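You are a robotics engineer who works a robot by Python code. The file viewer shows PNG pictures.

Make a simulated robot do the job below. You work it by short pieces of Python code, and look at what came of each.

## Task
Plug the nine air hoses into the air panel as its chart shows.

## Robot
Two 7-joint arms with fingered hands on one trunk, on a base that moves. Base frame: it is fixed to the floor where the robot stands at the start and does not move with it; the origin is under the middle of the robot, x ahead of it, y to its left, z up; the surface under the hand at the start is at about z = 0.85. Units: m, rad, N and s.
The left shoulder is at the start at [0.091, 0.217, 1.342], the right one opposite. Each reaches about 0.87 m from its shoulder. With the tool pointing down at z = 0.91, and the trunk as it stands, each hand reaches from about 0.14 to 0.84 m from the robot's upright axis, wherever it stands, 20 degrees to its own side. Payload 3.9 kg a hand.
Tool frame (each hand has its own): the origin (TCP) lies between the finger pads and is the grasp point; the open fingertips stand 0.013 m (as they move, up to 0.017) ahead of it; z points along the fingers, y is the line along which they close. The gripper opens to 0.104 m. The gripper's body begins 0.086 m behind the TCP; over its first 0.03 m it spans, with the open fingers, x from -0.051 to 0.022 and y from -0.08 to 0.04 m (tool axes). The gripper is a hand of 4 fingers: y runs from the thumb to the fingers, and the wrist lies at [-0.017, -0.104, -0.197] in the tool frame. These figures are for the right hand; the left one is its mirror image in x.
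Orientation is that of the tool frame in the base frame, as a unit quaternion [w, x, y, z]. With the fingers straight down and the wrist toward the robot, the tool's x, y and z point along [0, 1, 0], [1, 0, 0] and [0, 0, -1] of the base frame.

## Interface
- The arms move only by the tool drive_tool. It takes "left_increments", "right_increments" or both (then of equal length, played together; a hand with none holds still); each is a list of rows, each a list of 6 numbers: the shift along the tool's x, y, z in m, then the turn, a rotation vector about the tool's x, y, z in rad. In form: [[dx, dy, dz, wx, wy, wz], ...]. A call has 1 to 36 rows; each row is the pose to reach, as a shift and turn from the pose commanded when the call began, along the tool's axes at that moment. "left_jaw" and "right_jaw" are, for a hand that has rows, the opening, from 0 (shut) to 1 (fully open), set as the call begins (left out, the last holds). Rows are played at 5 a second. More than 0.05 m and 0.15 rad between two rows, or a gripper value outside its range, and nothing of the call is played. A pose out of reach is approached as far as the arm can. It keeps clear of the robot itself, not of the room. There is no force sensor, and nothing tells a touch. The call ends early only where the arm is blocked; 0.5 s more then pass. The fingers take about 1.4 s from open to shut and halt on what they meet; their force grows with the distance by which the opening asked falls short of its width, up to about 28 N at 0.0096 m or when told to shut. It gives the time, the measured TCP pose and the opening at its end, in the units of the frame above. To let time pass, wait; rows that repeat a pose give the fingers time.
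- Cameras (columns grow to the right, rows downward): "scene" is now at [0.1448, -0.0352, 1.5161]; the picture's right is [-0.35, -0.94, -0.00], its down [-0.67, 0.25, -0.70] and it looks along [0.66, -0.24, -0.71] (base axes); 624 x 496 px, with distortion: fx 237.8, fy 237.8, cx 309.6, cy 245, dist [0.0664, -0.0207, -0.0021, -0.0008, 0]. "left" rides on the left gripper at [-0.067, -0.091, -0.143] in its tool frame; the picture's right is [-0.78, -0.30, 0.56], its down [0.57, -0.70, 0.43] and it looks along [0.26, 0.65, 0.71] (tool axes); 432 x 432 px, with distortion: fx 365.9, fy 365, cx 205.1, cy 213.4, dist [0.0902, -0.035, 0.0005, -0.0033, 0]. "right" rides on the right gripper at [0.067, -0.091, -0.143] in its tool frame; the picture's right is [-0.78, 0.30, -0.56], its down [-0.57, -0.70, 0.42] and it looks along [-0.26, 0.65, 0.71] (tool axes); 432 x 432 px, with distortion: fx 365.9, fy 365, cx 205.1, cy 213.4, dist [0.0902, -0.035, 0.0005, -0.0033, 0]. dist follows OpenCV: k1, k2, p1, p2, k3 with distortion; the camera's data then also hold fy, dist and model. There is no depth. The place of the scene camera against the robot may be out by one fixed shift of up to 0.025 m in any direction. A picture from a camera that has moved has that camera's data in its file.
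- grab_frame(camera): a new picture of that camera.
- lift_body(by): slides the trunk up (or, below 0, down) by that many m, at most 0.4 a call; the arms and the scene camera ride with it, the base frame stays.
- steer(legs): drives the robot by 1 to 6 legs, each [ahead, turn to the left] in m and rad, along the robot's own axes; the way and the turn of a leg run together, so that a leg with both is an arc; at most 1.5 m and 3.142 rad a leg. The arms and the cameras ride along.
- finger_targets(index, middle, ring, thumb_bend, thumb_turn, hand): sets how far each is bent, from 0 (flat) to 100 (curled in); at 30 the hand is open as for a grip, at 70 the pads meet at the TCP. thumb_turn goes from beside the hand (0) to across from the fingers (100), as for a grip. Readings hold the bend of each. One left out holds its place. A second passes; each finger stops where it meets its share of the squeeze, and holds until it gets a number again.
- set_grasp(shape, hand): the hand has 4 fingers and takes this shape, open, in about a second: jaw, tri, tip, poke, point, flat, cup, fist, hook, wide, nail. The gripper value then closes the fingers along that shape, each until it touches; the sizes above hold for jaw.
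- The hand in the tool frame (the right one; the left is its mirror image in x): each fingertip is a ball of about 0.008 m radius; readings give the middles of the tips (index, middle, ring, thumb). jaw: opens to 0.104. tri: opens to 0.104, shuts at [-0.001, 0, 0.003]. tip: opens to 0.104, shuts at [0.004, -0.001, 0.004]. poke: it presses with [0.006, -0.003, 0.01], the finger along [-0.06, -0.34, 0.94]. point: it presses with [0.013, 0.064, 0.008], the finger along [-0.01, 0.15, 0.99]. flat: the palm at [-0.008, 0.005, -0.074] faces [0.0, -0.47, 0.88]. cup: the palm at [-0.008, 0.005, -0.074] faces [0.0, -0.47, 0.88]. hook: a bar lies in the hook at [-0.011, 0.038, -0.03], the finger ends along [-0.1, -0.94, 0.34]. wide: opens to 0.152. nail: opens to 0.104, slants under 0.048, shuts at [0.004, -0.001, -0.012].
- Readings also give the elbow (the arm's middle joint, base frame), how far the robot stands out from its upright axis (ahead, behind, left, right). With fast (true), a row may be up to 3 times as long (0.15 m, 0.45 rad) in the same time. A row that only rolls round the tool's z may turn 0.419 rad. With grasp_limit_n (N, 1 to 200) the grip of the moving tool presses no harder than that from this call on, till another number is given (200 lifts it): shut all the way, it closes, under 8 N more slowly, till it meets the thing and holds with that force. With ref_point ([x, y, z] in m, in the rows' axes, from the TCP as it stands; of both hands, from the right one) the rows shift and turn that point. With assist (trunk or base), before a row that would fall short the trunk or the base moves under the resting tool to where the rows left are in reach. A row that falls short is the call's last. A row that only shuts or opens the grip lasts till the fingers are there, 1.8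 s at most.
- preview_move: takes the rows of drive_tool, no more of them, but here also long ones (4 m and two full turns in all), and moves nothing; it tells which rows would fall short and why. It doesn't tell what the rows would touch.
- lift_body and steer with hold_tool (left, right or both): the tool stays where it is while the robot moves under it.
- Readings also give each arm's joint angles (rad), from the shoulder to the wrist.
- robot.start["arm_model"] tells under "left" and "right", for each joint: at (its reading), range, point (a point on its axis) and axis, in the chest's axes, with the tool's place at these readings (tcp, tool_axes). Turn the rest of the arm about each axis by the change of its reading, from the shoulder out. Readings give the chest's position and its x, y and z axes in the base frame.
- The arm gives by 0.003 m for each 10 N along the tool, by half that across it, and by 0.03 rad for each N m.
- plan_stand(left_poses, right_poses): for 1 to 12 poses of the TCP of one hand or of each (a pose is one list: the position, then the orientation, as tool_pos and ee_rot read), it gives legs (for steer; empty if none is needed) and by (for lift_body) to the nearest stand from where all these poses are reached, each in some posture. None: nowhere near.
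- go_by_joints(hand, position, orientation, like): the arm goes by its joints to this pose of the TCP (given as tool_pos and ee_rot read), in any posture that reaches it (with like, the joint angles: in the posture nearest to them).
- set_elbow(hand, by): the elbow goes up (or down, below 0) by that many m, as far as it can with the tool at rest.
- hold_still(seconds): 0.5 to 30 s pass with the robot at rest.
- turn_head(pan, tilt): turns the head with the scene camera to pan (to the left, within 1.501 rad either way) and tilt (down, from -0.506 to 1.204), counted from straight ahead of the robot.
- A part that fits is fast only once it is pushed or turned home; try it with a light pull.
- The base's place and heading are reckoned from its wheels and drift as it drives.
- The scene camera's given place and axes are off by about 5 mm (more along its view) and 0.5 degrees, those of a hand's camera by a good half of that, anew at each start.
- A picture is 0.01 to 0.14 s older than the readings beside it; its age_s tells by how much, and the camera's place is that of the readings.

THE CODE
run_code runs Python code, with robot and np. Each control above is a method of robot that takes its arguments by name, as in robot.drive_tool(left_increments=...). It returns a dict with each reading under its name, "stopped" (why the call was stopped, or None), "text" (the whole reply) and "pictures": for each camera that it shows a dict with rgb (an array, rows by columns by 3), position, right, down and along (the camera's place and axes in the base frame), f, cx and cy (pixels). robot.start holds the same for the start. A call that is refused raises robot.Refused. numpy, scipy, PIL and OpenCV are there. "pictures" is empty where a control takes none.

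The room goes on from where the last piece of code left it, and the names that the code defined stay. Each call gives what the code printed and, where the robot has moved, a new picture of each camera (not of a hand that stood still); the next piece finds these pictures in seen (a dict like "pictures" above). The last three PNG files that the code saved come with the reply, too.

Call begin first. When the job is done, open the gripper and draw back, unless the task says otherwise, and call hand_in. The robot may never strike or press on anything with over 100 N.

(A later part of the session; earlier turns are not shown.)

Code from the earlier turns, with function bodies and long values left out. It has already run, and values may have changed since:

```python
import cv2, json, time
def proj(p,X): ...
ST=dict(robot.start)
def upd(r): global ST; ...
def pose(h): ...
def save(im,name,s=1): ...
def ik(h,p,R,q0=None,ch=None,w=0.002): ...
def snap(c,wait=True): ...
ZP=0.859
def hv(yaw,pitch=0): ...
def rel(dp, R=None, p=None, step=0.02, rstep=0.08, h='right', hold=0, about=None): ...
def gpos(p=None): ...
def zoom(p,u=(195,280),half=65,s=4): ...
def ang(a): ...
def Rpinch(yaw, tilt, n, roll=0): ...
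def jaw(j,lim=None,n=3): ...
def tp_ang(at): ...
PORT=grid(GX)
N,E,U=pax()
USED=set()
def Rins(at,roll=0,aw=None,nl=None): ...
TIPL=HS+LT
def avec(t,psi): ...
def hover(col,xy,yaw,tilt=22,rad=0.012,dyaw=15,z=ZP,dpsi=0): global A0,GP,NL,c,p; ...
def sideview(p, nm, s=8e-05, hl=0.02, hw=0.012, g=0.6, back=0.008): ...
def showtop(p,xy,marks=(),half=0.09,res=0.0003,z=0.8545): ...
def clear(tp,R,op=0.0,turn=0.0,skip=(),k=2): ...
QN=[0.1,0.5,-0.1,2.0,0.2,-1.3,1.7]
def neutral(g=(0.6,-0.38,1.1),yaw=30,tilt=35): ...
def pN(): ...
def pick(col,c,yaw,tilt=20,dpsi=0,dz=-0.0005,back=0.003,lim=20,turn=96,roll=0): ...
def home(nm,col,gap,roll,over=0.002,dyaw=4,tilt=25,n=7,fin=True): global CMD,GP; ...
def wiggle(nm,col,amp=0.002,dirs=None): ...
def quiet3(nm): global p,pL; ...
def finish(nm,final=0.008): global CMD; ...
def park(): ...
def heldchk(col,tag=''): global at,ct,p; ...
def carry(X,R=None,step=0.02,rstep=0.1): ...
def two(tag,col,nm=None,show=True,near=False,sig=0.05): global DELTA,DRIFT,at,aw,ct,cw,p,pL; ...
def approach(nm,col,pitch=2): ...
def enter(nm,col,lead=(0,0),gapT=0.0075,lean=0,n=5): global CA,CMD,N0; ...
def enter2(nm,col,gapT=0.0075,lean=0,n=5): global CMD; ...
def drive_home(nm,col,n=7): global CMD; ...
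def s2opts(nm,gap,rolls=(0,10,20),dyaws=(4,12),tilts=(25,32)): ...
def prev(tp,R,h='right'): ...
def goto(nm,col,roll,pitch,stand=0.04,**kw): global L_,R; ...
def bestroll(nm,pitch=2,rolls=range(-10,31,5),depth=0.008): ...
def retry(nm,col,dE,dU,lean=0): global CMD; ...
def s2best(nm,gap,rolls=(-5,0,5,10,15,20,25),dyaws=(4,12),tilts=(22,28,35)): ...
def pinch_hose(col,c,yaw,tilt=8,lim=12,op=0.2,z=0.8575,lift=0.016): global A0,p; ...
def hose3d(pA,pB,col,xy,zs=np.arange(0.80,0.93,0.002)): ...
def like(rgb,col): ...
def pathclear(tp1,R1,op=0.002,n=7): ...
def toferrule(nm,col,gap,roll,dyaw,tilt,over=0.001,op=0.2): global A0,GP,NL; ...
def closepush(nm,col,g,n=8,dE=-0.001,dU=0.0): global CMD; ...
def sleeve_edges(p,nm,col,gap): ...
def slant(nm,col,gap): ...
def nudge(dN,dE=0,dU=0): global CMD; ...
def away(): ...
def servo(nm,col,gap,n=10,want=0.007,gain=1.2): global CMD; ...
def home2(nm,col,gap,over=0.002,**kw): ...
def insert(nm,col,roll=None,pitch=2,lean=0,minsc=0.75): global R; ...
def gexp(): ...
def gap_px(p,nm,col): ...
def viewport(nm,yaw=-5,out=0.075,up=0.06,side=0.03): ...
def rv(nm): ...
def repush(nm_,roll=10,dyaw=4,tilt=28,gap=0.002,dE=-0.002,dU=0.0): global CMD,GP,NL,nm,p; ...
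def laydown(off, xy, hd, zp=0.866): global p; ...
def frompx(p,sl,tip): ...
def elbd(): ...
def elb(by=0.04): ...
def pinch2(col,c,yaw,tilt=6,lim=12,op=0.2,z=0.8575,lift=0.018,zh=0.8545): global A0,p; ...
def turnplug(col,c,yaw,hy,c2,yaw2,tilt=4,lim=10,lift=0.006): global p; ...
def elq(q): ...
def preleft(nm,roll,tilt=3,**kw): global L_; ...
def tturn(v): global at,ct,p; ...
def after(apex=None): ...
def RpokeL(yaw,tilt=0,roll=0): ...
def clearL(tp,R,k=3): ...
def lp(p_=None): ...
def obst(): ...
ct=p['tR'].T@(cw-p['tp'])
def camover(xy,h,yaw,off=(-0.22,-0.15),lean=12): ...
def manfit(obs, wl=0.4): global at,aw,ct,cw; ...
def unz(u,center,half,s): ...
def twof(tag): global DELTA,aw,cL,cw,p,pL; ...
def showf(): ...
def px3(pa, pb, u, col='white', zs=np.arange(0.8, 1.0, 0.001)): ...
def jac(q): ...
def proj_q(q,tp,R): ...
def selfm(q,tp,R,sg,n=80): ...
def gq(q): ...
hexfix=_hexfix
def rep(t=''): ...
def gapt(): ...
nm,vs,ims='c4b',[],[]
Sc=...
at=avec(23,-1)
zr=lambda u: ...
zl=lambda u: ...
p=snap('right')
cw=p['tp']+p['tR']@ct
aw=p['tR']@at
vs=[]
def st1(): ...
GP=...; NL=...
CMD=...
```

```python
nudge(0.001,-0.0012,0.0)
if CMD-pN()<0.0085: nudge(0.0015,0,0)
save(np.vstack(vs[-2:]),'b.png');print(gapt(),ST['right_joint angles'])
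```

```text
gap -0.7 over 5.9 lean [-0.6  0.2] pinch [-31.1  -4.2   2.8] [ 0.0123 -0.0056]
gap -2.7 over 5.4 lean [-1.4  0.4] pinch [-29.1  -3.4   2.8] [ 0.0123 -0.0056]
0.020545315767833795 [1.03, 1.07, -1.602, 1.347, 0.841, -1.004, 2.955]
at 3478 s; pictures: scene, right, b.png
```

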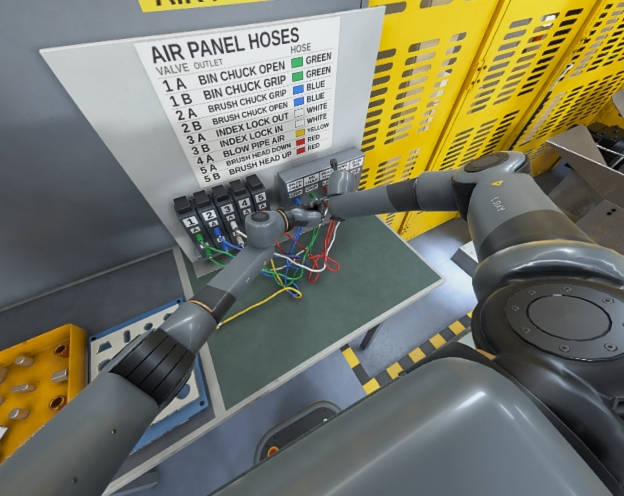

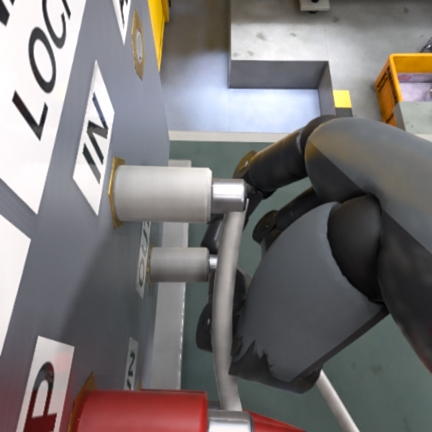

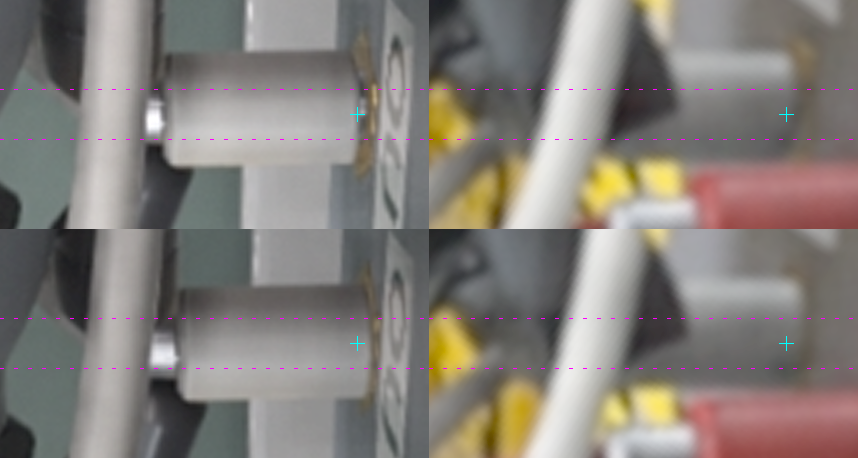

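```python
finish(nm);save(np.vstack(vs[-3:]),'b.png');print(sorted(USED),ST['right_joint angles'])
```

```text
final pinch [-28.9  -3.4   2.6] [ 0.0082  0.0123 -0.0112 -0.0011 -0.0056 -0.0151] cam [-0.0248  0.4387  1.1125]
pull pinch [-30.8  -5.7   3.8] [ 0.008   0.0134 -0.0105 -0.0008 -0.006  -0.0147] cam [-0.0278  0.4367  1.1138]
free pinch [-75.9  -9.2  67.7] [ 0.0092  0.02   -0.0122  0.0001 -0.0216 -0.0143] cam [-0.0749  0.4342  1.1771]
['1A', '1B', '2A', '2B', '3A', '3B', '4A', '5A', '5B', 'c1b', 'c1t', 'c2b', 'c2t', 'c3b', 'c3t', 'c4b', 'c4t'] [0.979, 1.34, -1.471, 1.726, 0.798, -1.129, 2.971]
at 3487 s; pictures: scene, right, b.png
```

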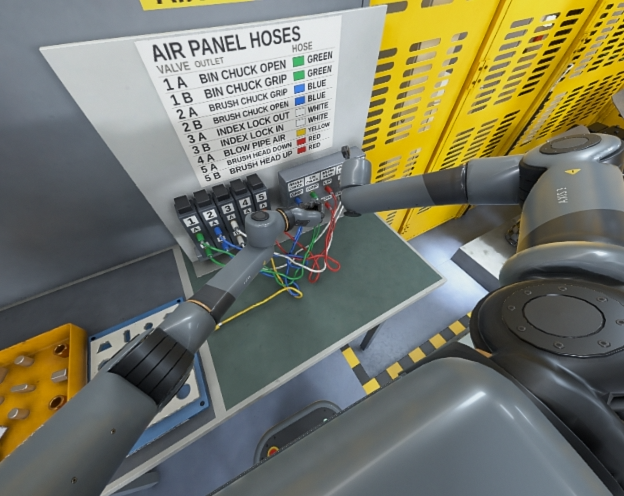

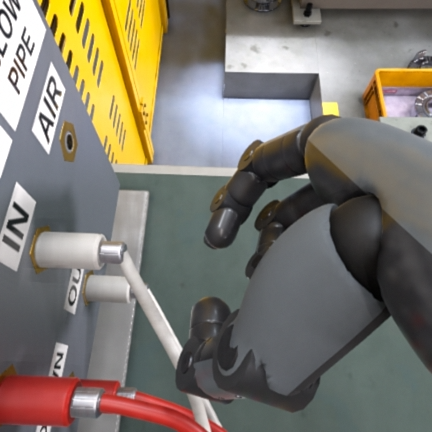

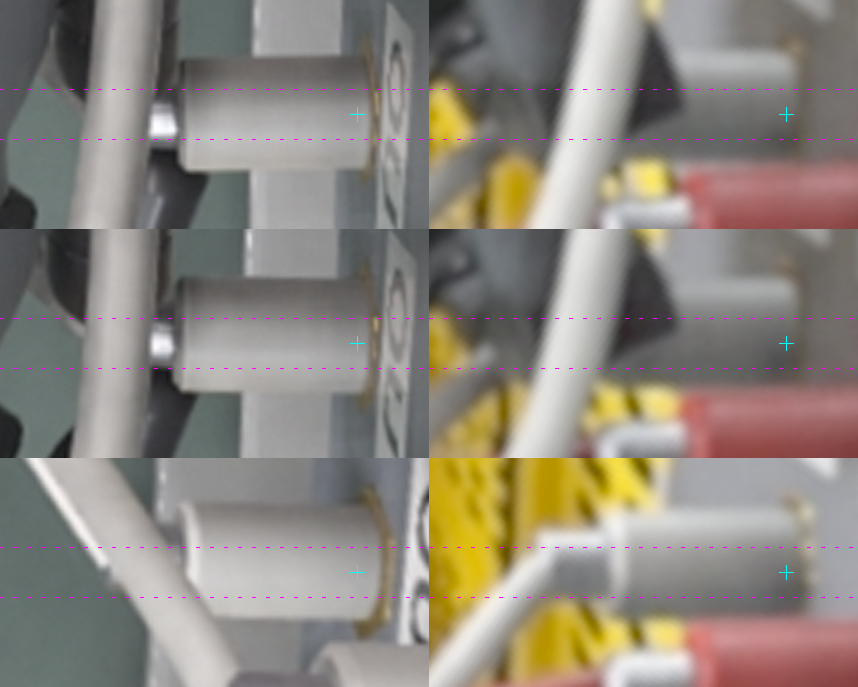

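```python
rel(U*0.03-N*0.01,h='left',step=0.015); after((0.58,-0.33)); save(zoom(Sc,(285,275),110,4),'a.png'); print(ST['right_joint angles'])
```

```text
left direct [0.118 0.096 0.074]
[-0.44, 1.096, -0.175, 2.112, -0.616, 0.562, -0.283]
elbow [ 0.106 -0.507] [0.679, 1.855, -1.312, 2.047, 0.241, -0.51, 2.615]
ik [-0.11  0.5  -0.06  2.23  0.13 -1.25  1.37] 0.0
[-0.131, 0.679, -0.106, 2.243, 0.188, -1.211, 1.518] [0.1152, -0.3651, 1.1194]
[-0.065, 0.974, 0.627, 2.089, 0.874, -1.583, 1.011]
at 3502 s; pictures: scene, right, left, b.png, a.png
```

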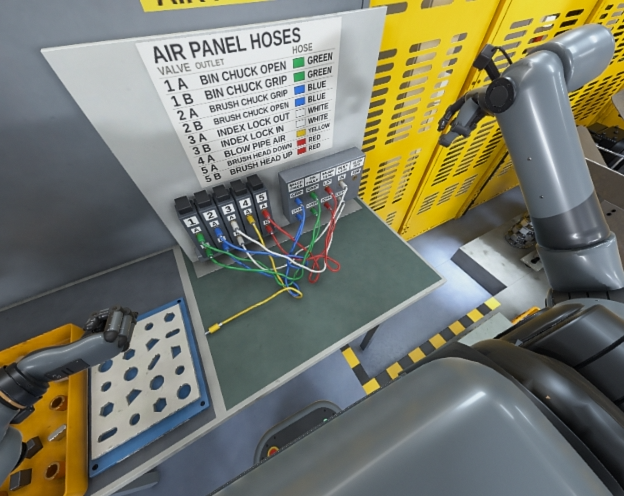

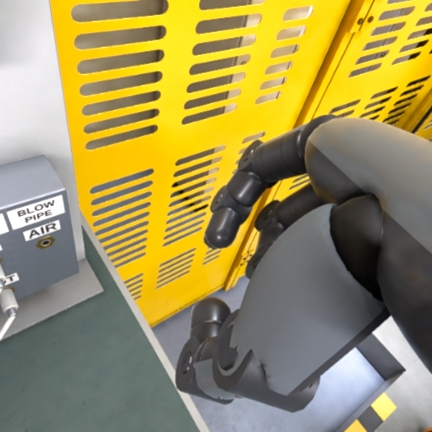

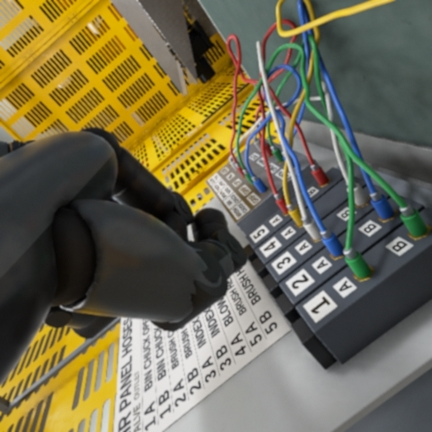

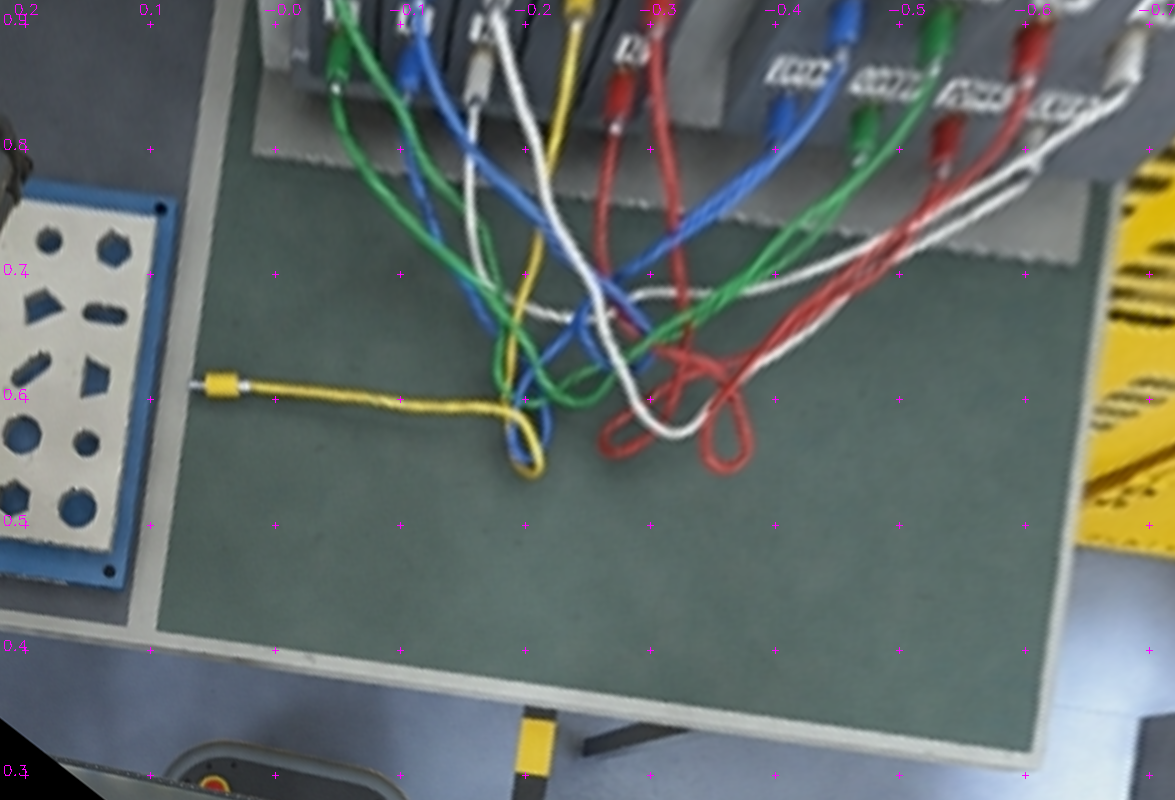

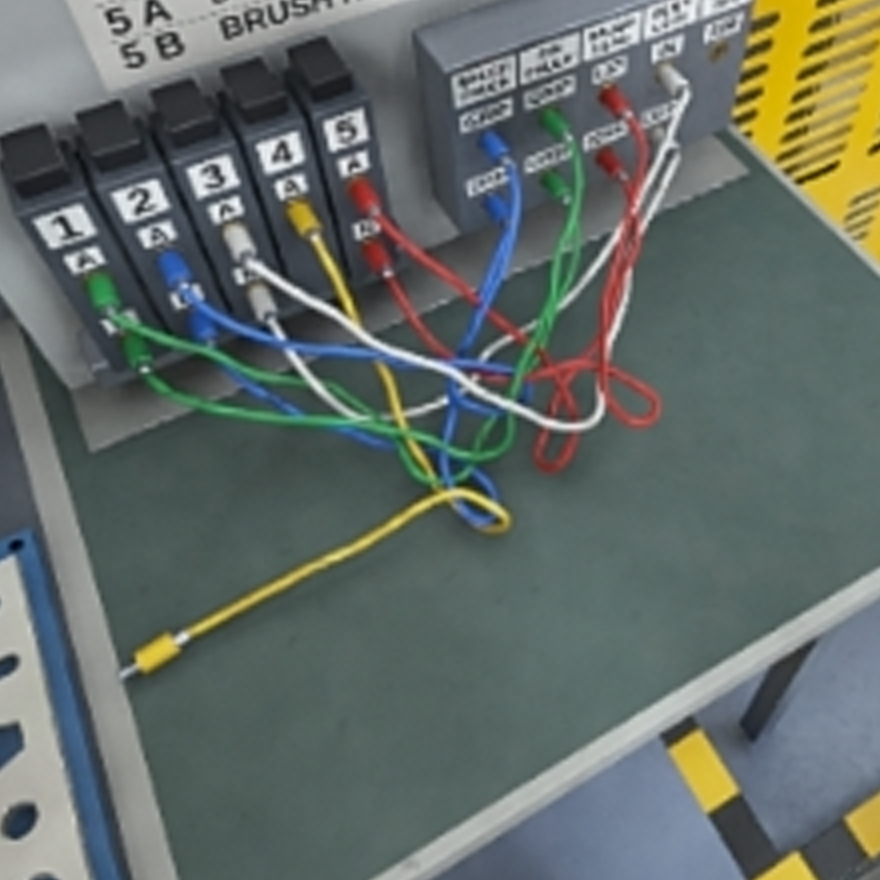

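```python
col='yellow';rel([-0.04,0.14,0.03],h='left',step=0.04)
R,_=Rpinch(88,20,NL);q,e=ik('right',np.array([0.611,0.043,ZP])-R@GP,R,q0=QN);print(q.round(2),e,elq(q))
neutral((0.56,-0.35,1.12),60,20);upd(robot.lift_body(by=0.05,hold_tool='right'))
R,_=Rpinch(88,20,NL);rel(np.array([0.56,-0.12,1.1])-gpos(),R,about=GP,step=0.035);upd(robot.set_elbow(hand='right',by=0.05));print(elbd(),ST['right_joint angles'])
rel(np.array([0.6,0.01,1.02])-gpos(),step=0.03);print(elbd(),ST['right_joint angles'])
c,yaw,sc_=hover(col,(0.611,0.043),88,20,0.012,10,dpsi=0);print(elbd());save(showtop(p,c[:2],half=0.05,res=0.0002,marks=[c]),'a.png')
```

```text
[ 0.32  0.25 -1.16  1.53 -0.16 -1.    1.59] 2.283809038489443e-06 [ 0.176 -0.265  1.078]
ik [-0.26  1.46 -0.05  2.37  0.76 -0.89  1.39] 0.0
[-0.251, 1.407, -0.056, 2.375, 0.74, -0.92, 1.367] [0.0925, -0.4666, 1.2957]
[ 0.184 -0.46 ] [0.417, 1.068, -1.005, 2.409, 0.319, -1.18, 1.627]
[ 0.238 -0.338] [0.555, 0.552, -1.257, 1.963, 0.096, -1.237, 1.728]
hover [0.6098 0.0497 0.859 ] 88.4 0.74 [0.489, 0.436, -1.342, 1.588, -0.058, -0.96, 1.81]
[ 0.222 -0.311]
at 3514 s; pictures: scene, right, left, a.png
```

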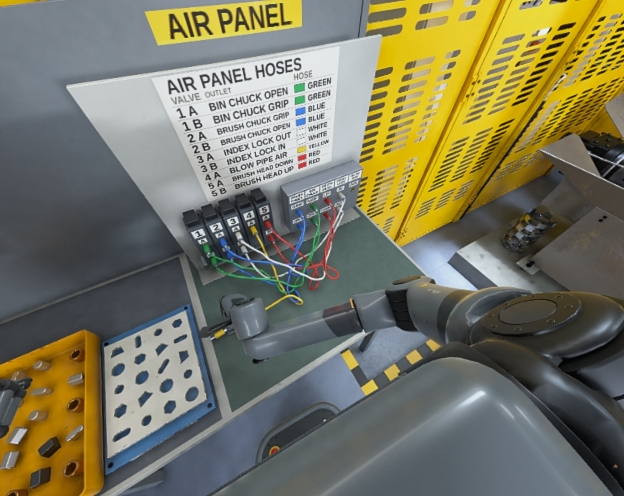

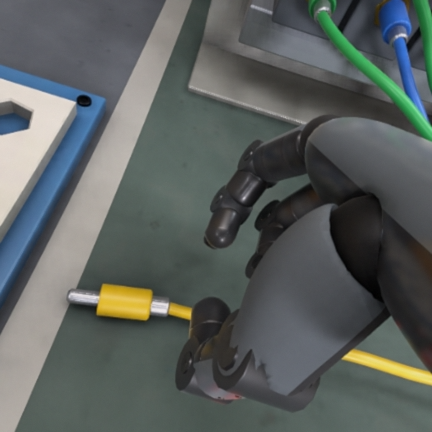

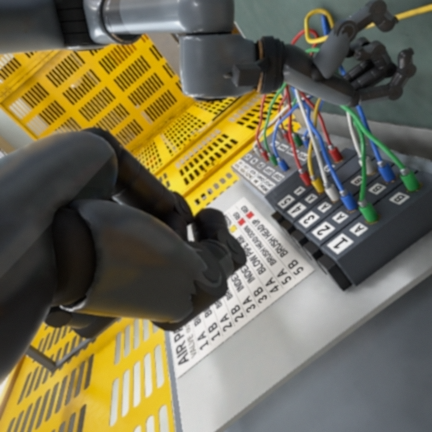

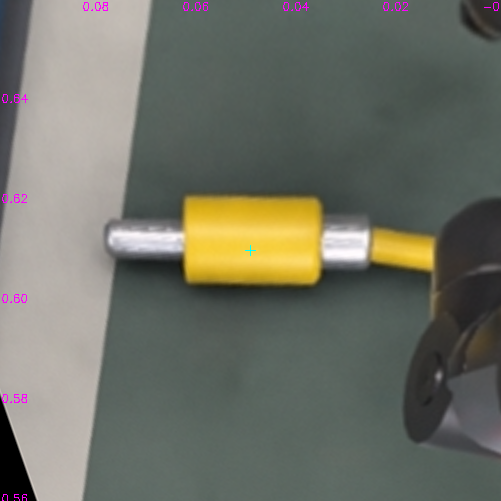

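```python
pick(col,c,yaw,20,0,back=0.003,lim=26,turn=98.8,dz=0.0004);print(elbd(),ST['right_joint angles'])
```

```text
clear [(128.1, 'ixMCP', '1B'), (132.7, 'ixPIP', '1B')] 0.6
down 0.81 [-0.003   0.0001  0.0009] [0.485, 0.288, -1.389, 1.354, -0.131, -0.869, 1.876]
held 0.78 [14.9 -1.9 -9.1] [9.2 9.1] ahead 4.7 up -1.5 gap 27.5 0.0112
[ 0.0078  0.0102 -0.0099  0.0135 -0.0165 -0.0129]
[ 0.22  -0.275] [0.485, 0.302, -1.381, 1.398, -0.119, -0.897, 1.859]
at 3522 s; pictures: scene, right, a.png
```

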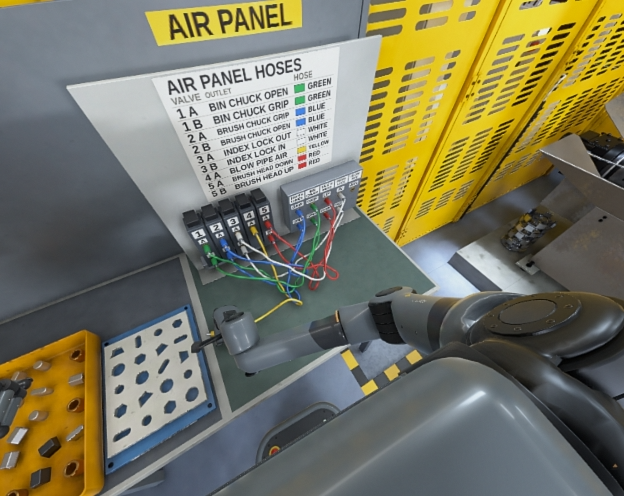

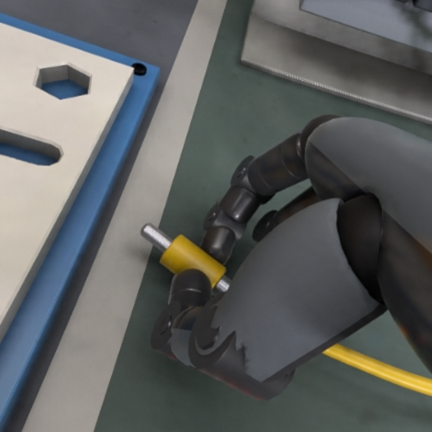

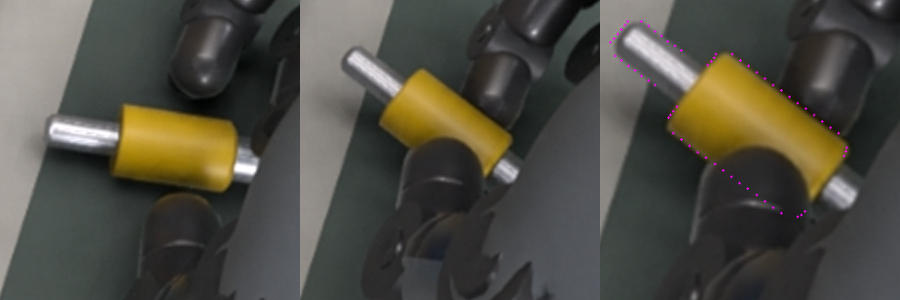

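```python
o=[tturn(99.3)];o2=[np.zeros((300,300,3),np.uint8)];nm,vs,ims='c5t',[],[]
for g,yw in(((0.58,0.03,0.94),85),((0.52,-0.03,1.02),70),((0.49,-0.13,1.07),50)):
    carry(g,Rins(at,8,hv(yw,0)),step=0.012,rstep=0.08);o.append(heldchk(col));Sc=snap('scene',False);o2.append(zoom(Sc,(285,280),75,2));print(ST['right_gripper_width'],elbd(),ST['right_joint angles'])
    if elbd()[1]>-0.3 and elbd()[0]<0.14: upd(robot.set_elbow(hand='right',by=0.04));print('elbow',elbd())
    if ST['right_gripper_width']<0.009: break
save(np.vstack([np.hstack(o),np.hstack(o2)]),'a.png');pL=snap('left');save(cv2.resize(pL['rgb'],None,fx=2,fy=2,interpolation=cv2.INTER_CUBIC),'b.png')
```

```text
held 0.76 [ 11.2 -10.5] ahead 3.6 up -3.8 gap 24.2 0.0099 [ 0.008   0.0096 -0.0111  0.0045 -0.0143 -0.013 ] [74.0, 100.0, 100.0, 50.0, 99.0]
held  3525.5 0.77 [13.5 -7.5] ahead 4.1 up -4.3 gap 24.2 [0.577 0.028 0.945]
0.0098 [ 0.236 -0.303] [0.545, 0.421, -1.363, 1.765, 0.058, -1.288, 1.682]
held  3528.5 0.79 [16.3 -6.9] ahead 4.5 up -4.3 gap 24.2 [ 0.518 -0.031  1.024]
0.0098 [ 0.189 -0.363] [0.386, 0.628, -1.278, 2.203, -0.035, -1.566, 1.812]
held  3531.5 0.7 [13.8 -4.2] ahead 4.4 up -4.6 gap 24.2 [ 0.486 -0.132  1.076]
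0.0098 [ 0.133 -0.429] [0.176, 0.873, -1.08, 2.494, -0.061, -1.693, 1.99]
at 3532 s; pictures: scene, right, a.png, b.png
```

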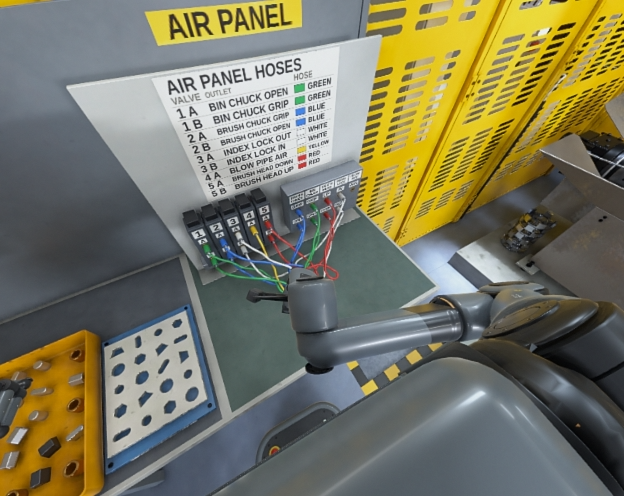

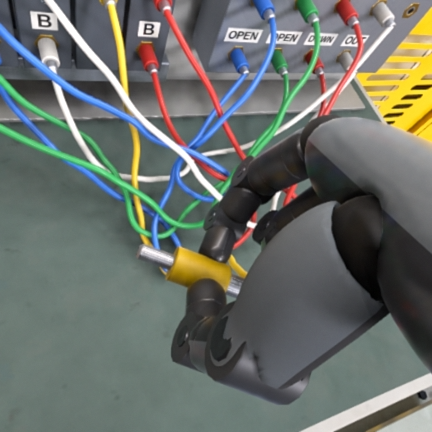

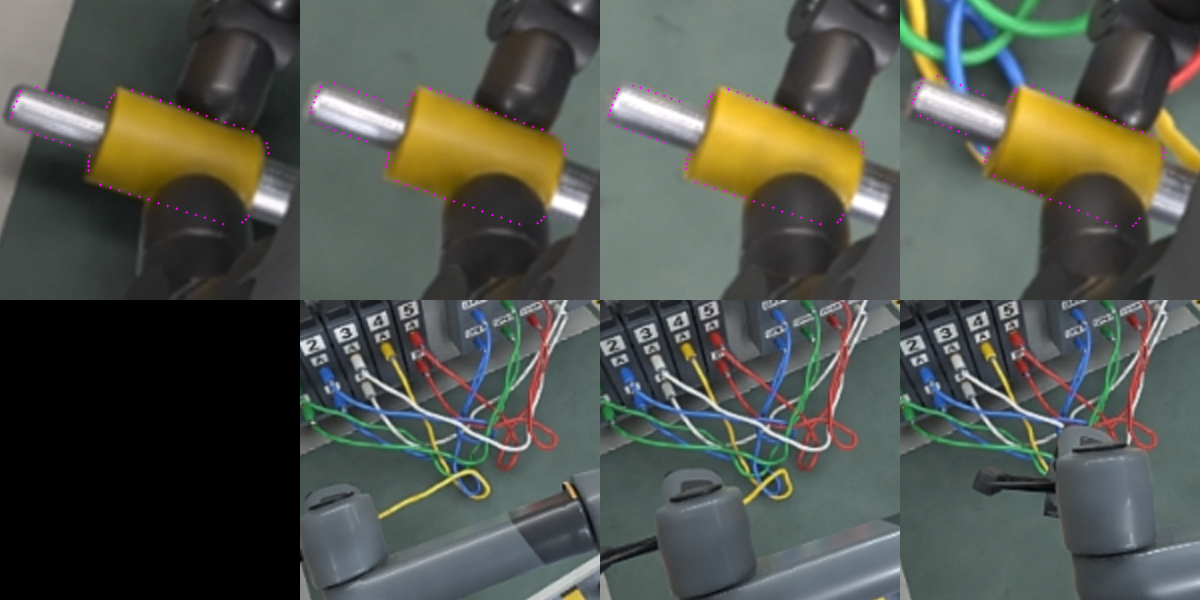

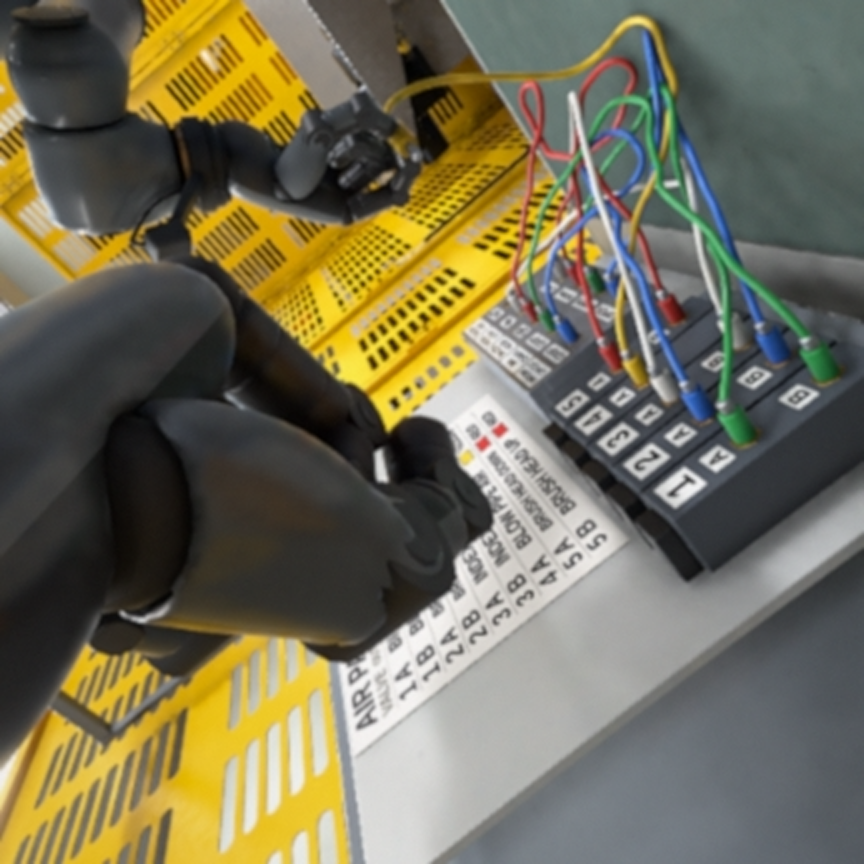

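```python
o=[];o2=[];at0=avec(14,-6);ct0=ct.copy()
for g,yw in(((0.515,-0.24,1.08),30),((0.52,-0.35,1.085),10),((0.545,-0.44,1.075),0)):
    carry(g,Rins(at0,8,hv(yw,0)),step=0.01,rstep=0.07);o.append(heldchk(col));pL=snap('left',False);o2.append(zoom(pL,(275,85),85,2)[20:320,20:320]);print(ST['right_gripper_width'],elbd(),ST['right_joint angles'],p['tips'][[0,3]].ravel())
    if ST['right_gripper_width']<0.009: break
save(np.vstack([np.hstack(o),np.hstack(o2)]),'a.png');Sc=snap('scene',False);save(zoom(Sc,(305,255),90,5),'b.png')
```

```text
held  3535.5 0.78 [15.8 -4.4] ahead 4.9 up -4.0 gap 24.2 [ 0.51  -0.24   1.086]
0.0097 [ 0.117 -0.452] [0.096, 0.972, -0.78, 2.452, 0.131, -1.751, 2.086] [ 0.008   0.0096 -0.0111  0.0045 -0.0143 -0.013 ]
held  3538.7 0.79 [15.4 -2.9] ahead 4.6 up -3.5 gap 24.6 [ 0.517 -0.347  1.09 ]
0.0097 [ 0.099 -0.465] [0.003, 1.019, -0.508, 2.349, 0.278, -1.789, 2.203] [ 0.008   0.0096 -0.0111  0.0058 -0.0149 -0.0126]
held  3541.9 0.8 [13.3 -0.7] ahead 4.8 up -3.4 gap 25.5 [ 0.541 -0.438  1.079]
0.0097 [ 0.105 -0.467] [0.028, 1.023, -0.375, 2.117, 0.374, -1.707, 2.169] [ 0.008   0.0096 -0.0111  0.0058 -0.0158 -0.0126]
at 3542 s; pictures: scene, right, a.png, b.png
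```

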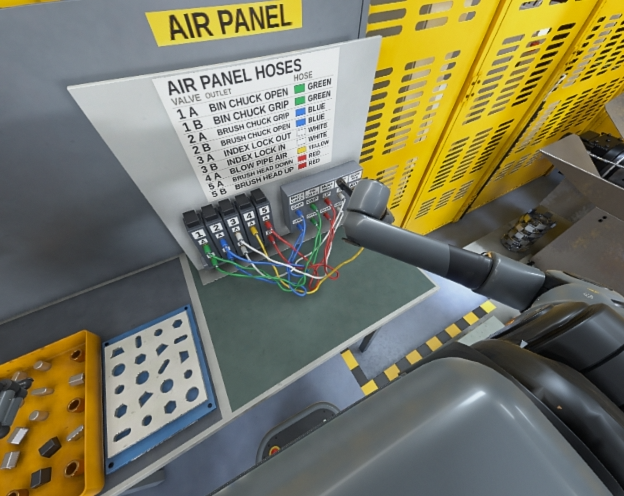

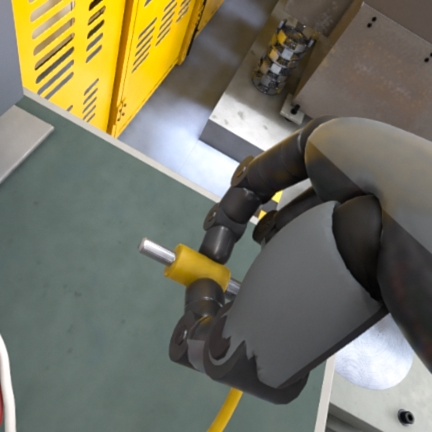

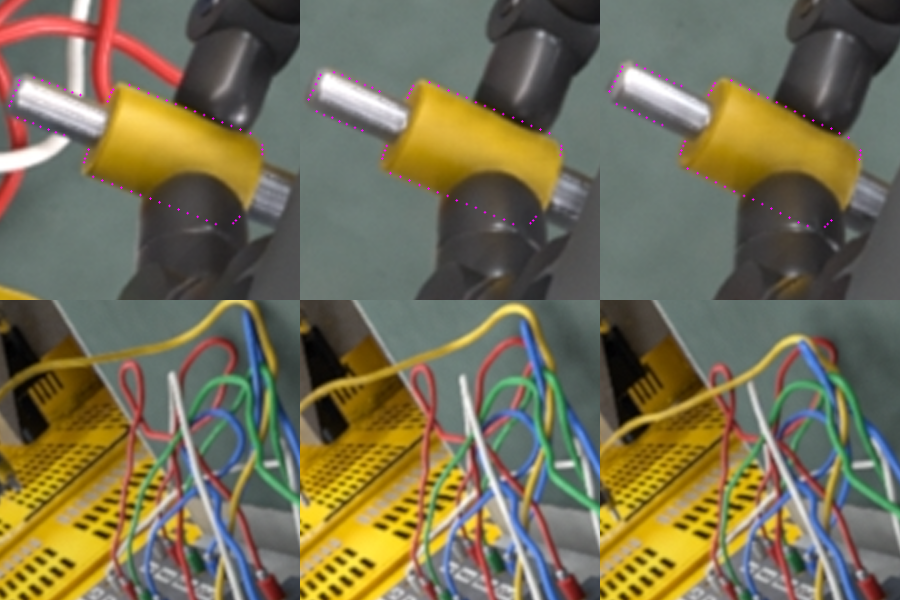

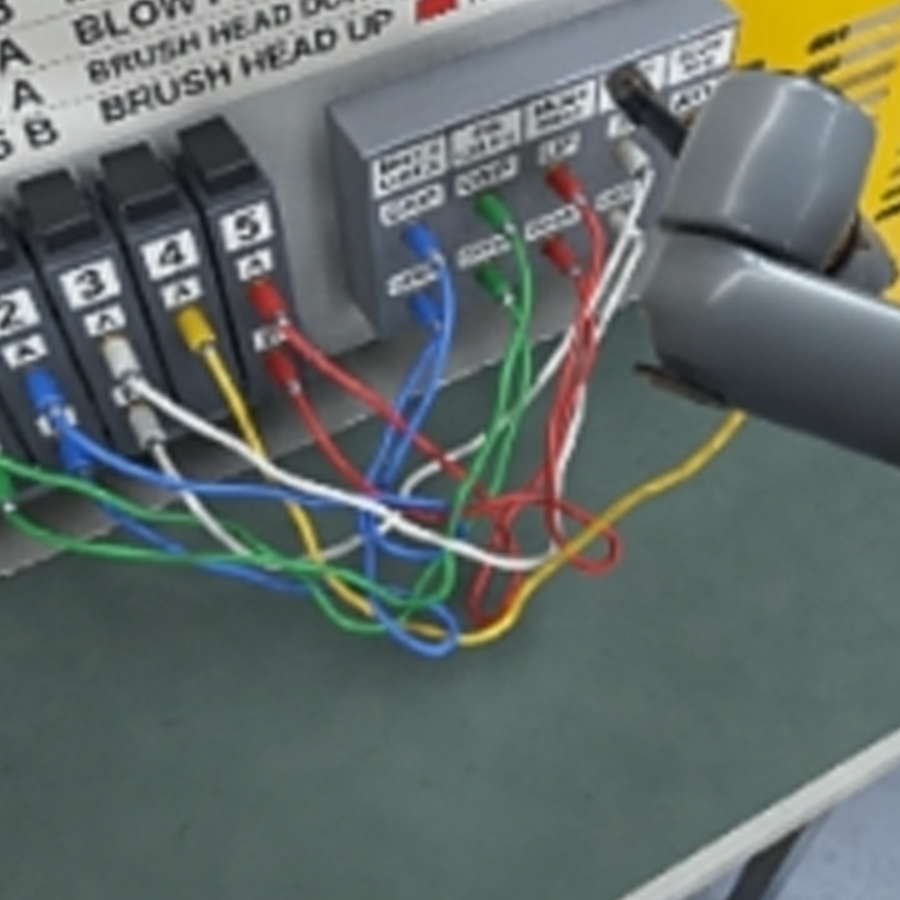

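```python
o=[];o2=[]
for g,yw in(((0.575,-0.48,1.05),-4),((0.605,-0.52,1.035),-8),((0.63,-0.55,1.025),-8)):
    carry(g,Rins(at0,8,hv(yw,0)),step=0.007,rstep=0.07);o.append(heldchk(col));Sc=snap('scene',False);o2.append(zoom(Sc,(300,265),50,3));print(ST['right_gripper_width'],elbd(),ST['right_joint angles'],p['tips'][[0,3]].ravel())
    if ST['right_gripper_width']<0.009 or tp_ang(at)[0]<4 or tp_ang(at)[1]>14: break
save(np.vstack([np.hstack(o),np.hstack(o2)]),'a.png')
```

```text
held  3544.6 0.8 [12.1 -1. ] ahead 4.7 up -3.3 gap 25.6 [ 0.57  -0.477  1.055]
0.0097 [ 0.13  -0.458] [0.141, 0.983, -0.431, 1.901, 0.37, -1.644, 2.173] [ 0.008   0.0096 -0.0111  0.0057 -0.0159 -0.0121]
held  3547.1 0.78 [11.6 -0.9] ahead 4.6 up -3.5 gap 25.6 [ 0.602 -0.516  1.04 ]
0.0097 [ 0.163 -0.443] [0.262, 0.929, -0.463, 1.672, 0.37, -1.581, 2.15] [ 0.008   0.0096 -0.0111  0.0057 -0.0159 -0.0121]
held  3549.5 0.77 [11.  -1.2] ahead 4.5 up -3.5 gap 25.6 [ 0.627 -0.546  1.029]
0.0097 [ 0.188 -0.434] [0.36, 0.894, -0.492, 1.482, 0.379, -1.494, 2.087] [ 0.008   0.0096 -0.0111  0.0057 -0.0159 -0.0121]
at 3550 s; pictures: scene, right, a.png
```

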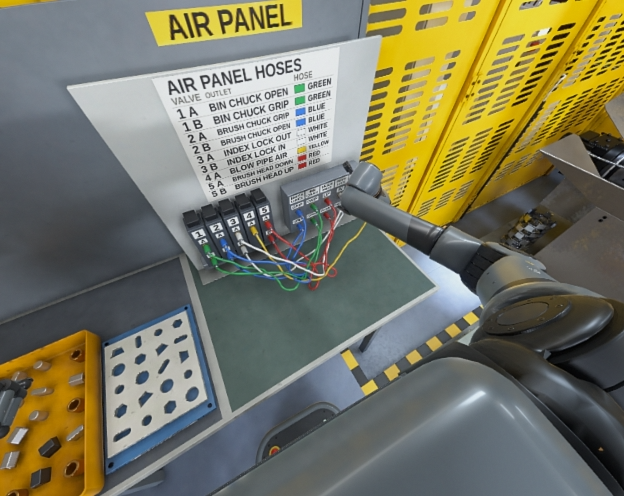

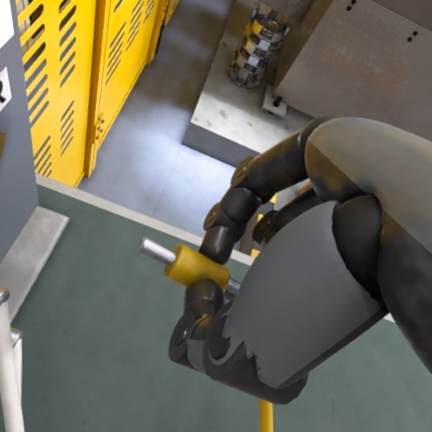

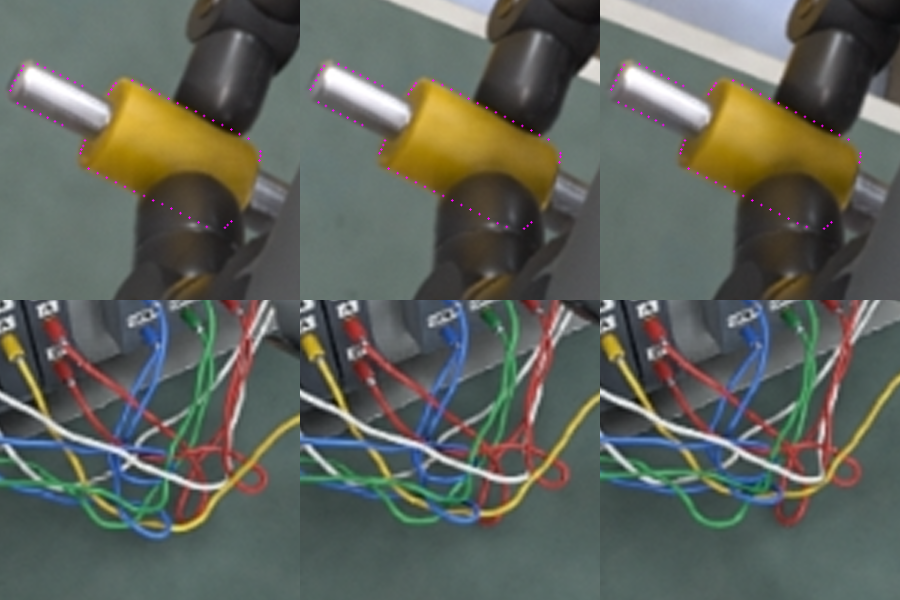

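```python
print(hexfix is globals().get('_hexfix'))
for pt in (1,3,6):
    print(pt,bestroll(nm,pitch=pt,rolls=range(-20,41,5)))
```

```text
True
[((-2.7, 'thPP', 'c4t'), -20), ((1.5, 'thPP', 'c4t'), -15), ((3.7, 'thIP', 'c4t'), -10), ((4.8, 'thIP', 'c4t'), -5), ((6.6, 'thIP', 'c4t'), 0), ((8.9, 'thIP', 'c4t'), 5), ((11.6, 'thIP', 'c4t'), 10), ((14.1, 'thIP', 'outlets'), 15), ((14.2, 'thIP', 'outlets'), 20), ((14.2, 'thIP', 'outlets'), 25), ((14.2, 'thIP', 'outlets'), 30), ((14.3, 'thIP', 'outlets'), 35), ((14.3, 'thIP', 'outlets'), 40)]
1 10
[((-3.6, 'thPP', 'c4t'), -20), ((0.5, 'thPP', 'c4t'), -15), ((3.5, 'thIP', 'c4t'), -10), ((4.6, 'thIP', 'c4t'), -5), ((6.2, 'thIP', 'c4t'), 0), ((8.4, 'thIP', 'c4t'), 5), ((11.0, 'thIP', 'c4t'), 10), ((13.8, 'thIP', 'c4t'), 15), ((14.9, 'thIP', 'outlets'), 20), ((15.0, 'thIP', 'outlets'), 25), ((15.1, 'thIP', 'outlets'), 30), ((15.3, 'thIP', 'outlets'), 35), ((15.3, 'thumb', 'outlets'), 40)]
3 10
[((-4.8, 'thPP', 'c4t'), -20), ((-0.8, 'thPP', 'c4t'), -15), ((3.4, 'thPP', 'c4t'), -10), ((4.2, 'thIP', 'c4t'), -5), ((5.7, 'thIP', 'c4t'), 0), ((7.7, 'thIP', 'c4t'), 5), ((10.2, 'thIP', 'c4t'), 10), ((12.9, 'thIP', 'c4t'), 15), ((15.6, 'thumb', 'outlets'), 20), ((15.6, 'index', 'outlets'), 25), ((15.5, 'index', 'outlets'), 30), ((15.3, 'index', 'outlets'), 35), ((15.1, 'ixDIP', 'outlets'), 40)]
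6 10
at 3550 s; pictures: none, as the robot has not moved
```

```python
roll=10
print(pose('right')[0], ang(pose('right')[1]@at))
r=goto(nm,col,roll,2,stand=0.035,els=(17,24),azs=(8,13,18),dists=(0.34,0.38,0.43,0.48))
print(r)
if r is not False:
    cL=proj(pL,cw+0.012*aw);showf()
```

```text
[ 0.6215 -0.548   1.0148] [-13.2   2.6]
clear at 8mm [(11.3, 'thIP', 'c4t'), (14.3, 'thIP', 'outlets'), (14.9, 'thumb', 'outlets')] margin 0.66
(0.34, 8, 17, 175) [0.037 0.066 0.035] 0.19 [ 1.32 -0.21 -1.93  0.51  0.8   0.46 -1.56]
(0.34, 8, 17, 200) [0.038 0.031 0.065] 0.16 [ 1.25 -0.24 -1.95  0.47  0.83  0.49 -2.07]
left direct [0.037 0.066 0.054]
mv err [-0.0029  0.0146  0.0019] 0.023 ["left hand out of reach, approached as far as the arm can: row 19 (row 19: the arm would meet the robot's body; short by 0.015 m and 0.017 rad)", "left joints allow a turn about the tool's z of: [0.524, 0.0]", 'trunk travel left (down, up): [-0.851, 0.089]']
standoff 3556.1 0 0 tip [-36.8  -0.5   5.1] dir [ 3.5 16.3] sc 1.03 [-2.7 -6.6] ahead 2.9 up -4.7 gap 25.6 drift [-1.7  6.6]
[0.499, 0.873, -0.539, 1.244, 0.475, -1.342, 1.915]
1.0263261795043945
at 3556 s; pictures: scene, right, left, a.png
```

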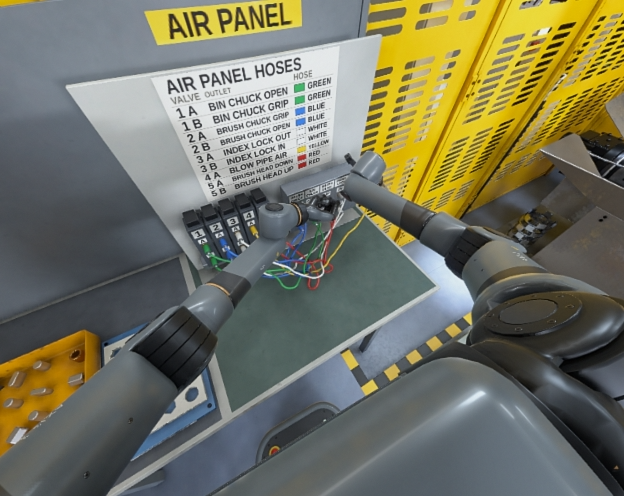

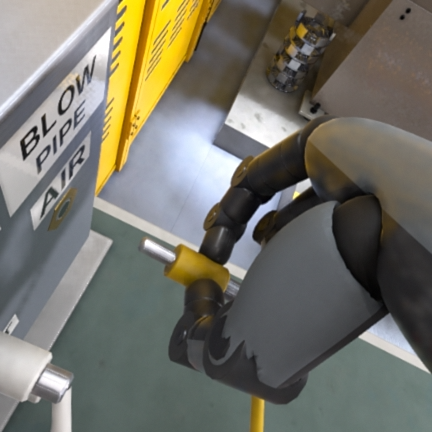

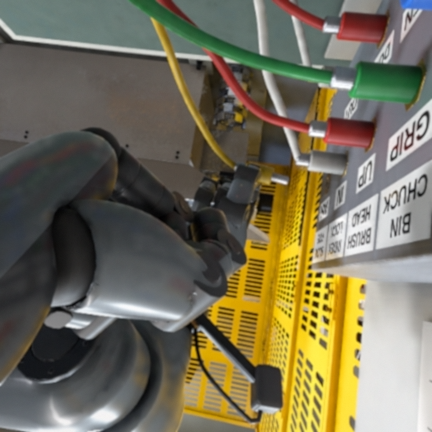

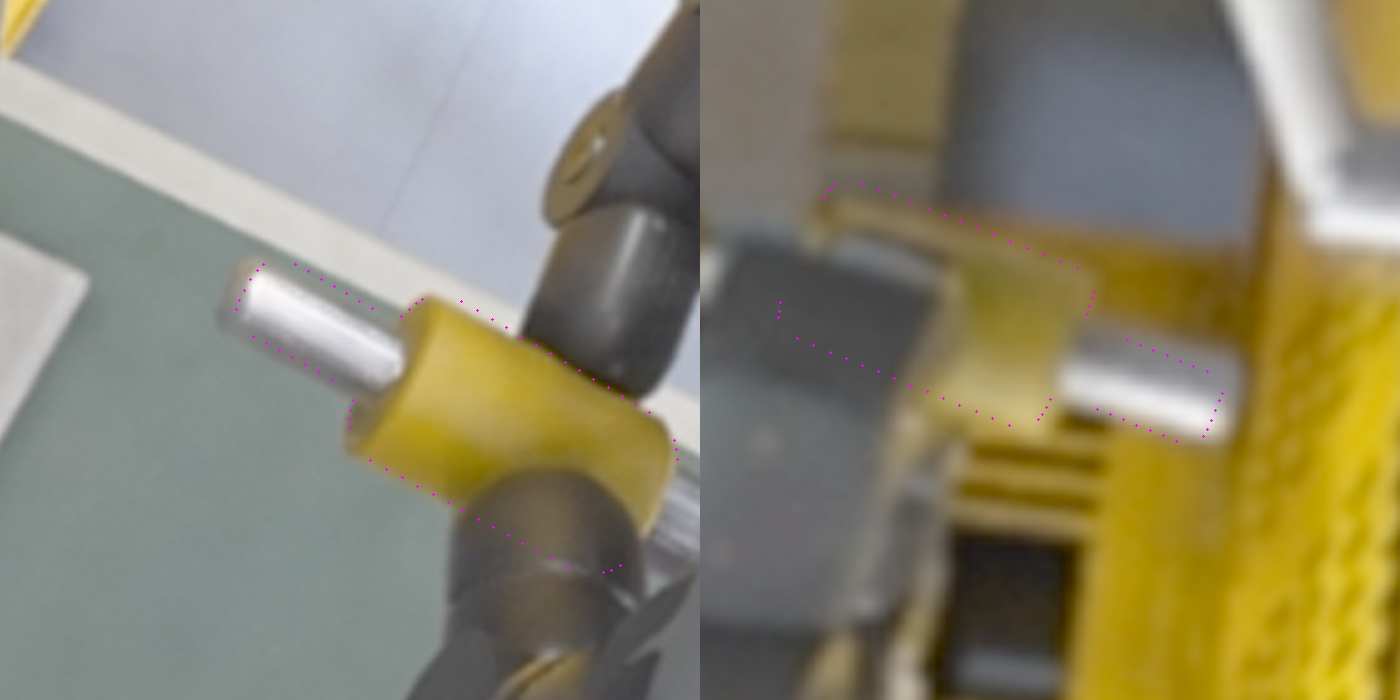

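```python
save(np.vstack([np.hstack([sideview(p,nm,0.00012,hl=0.042,hw=0.02,g=0.8,back=0.04)]),np.hstack([sideview(pL,nm,0.00012,hl=0.042,hw=0.02,back=0.04)])]),'a.png')
print(ST['right_joint angles'],ST.get('right_elbow'))
```

```text
[0.499, 0.873, -0.539, 1.244, 0.475, -1.342, 1.915] [0.269, -0.4171, 1.2423]
at 3556 s; pictures: a.png
```

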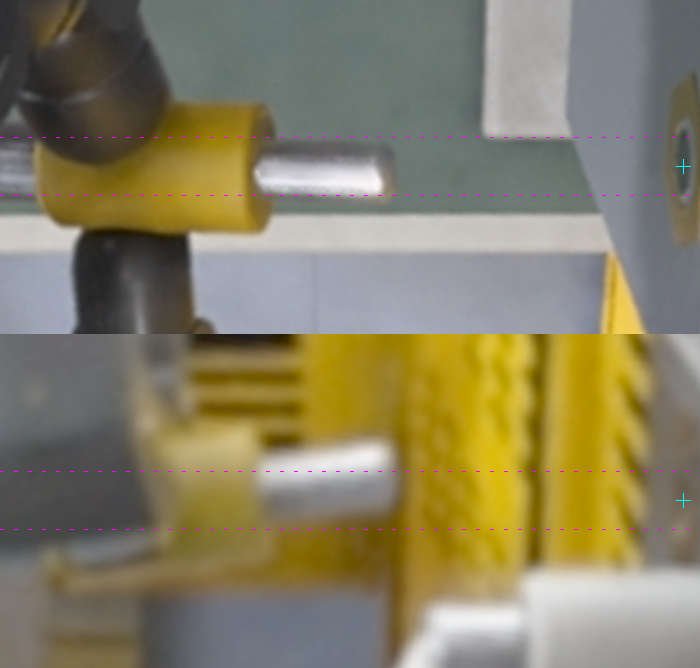

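```python
print(TIPL)
zr=lambda u:unz(u,(165,255),70,5);zl=lambda u:unz((u[0]-700,u[1]),cL,35,10)
manfit([(p,zr((238,290)),TIPL),(p,zr((392,366)),0.012),(p,zr((640,497)),-0.012),(pL,zl((1238,393)),TIPL),(pL,zl((1062,366)),0.012)])
showf()
```

```text
0.027999999999999997
man [ 0.5 -0.2 -0.6  0.3  0.2 -0.1 -0.2  0.1 -0.  -0.1] tip [-35.1  -0.    2.6] dir [-1.   0.8] [12.   0.1] ahead 4.7 up 0.7 gap 25.6
at 3556 s; pictures: a.png
```

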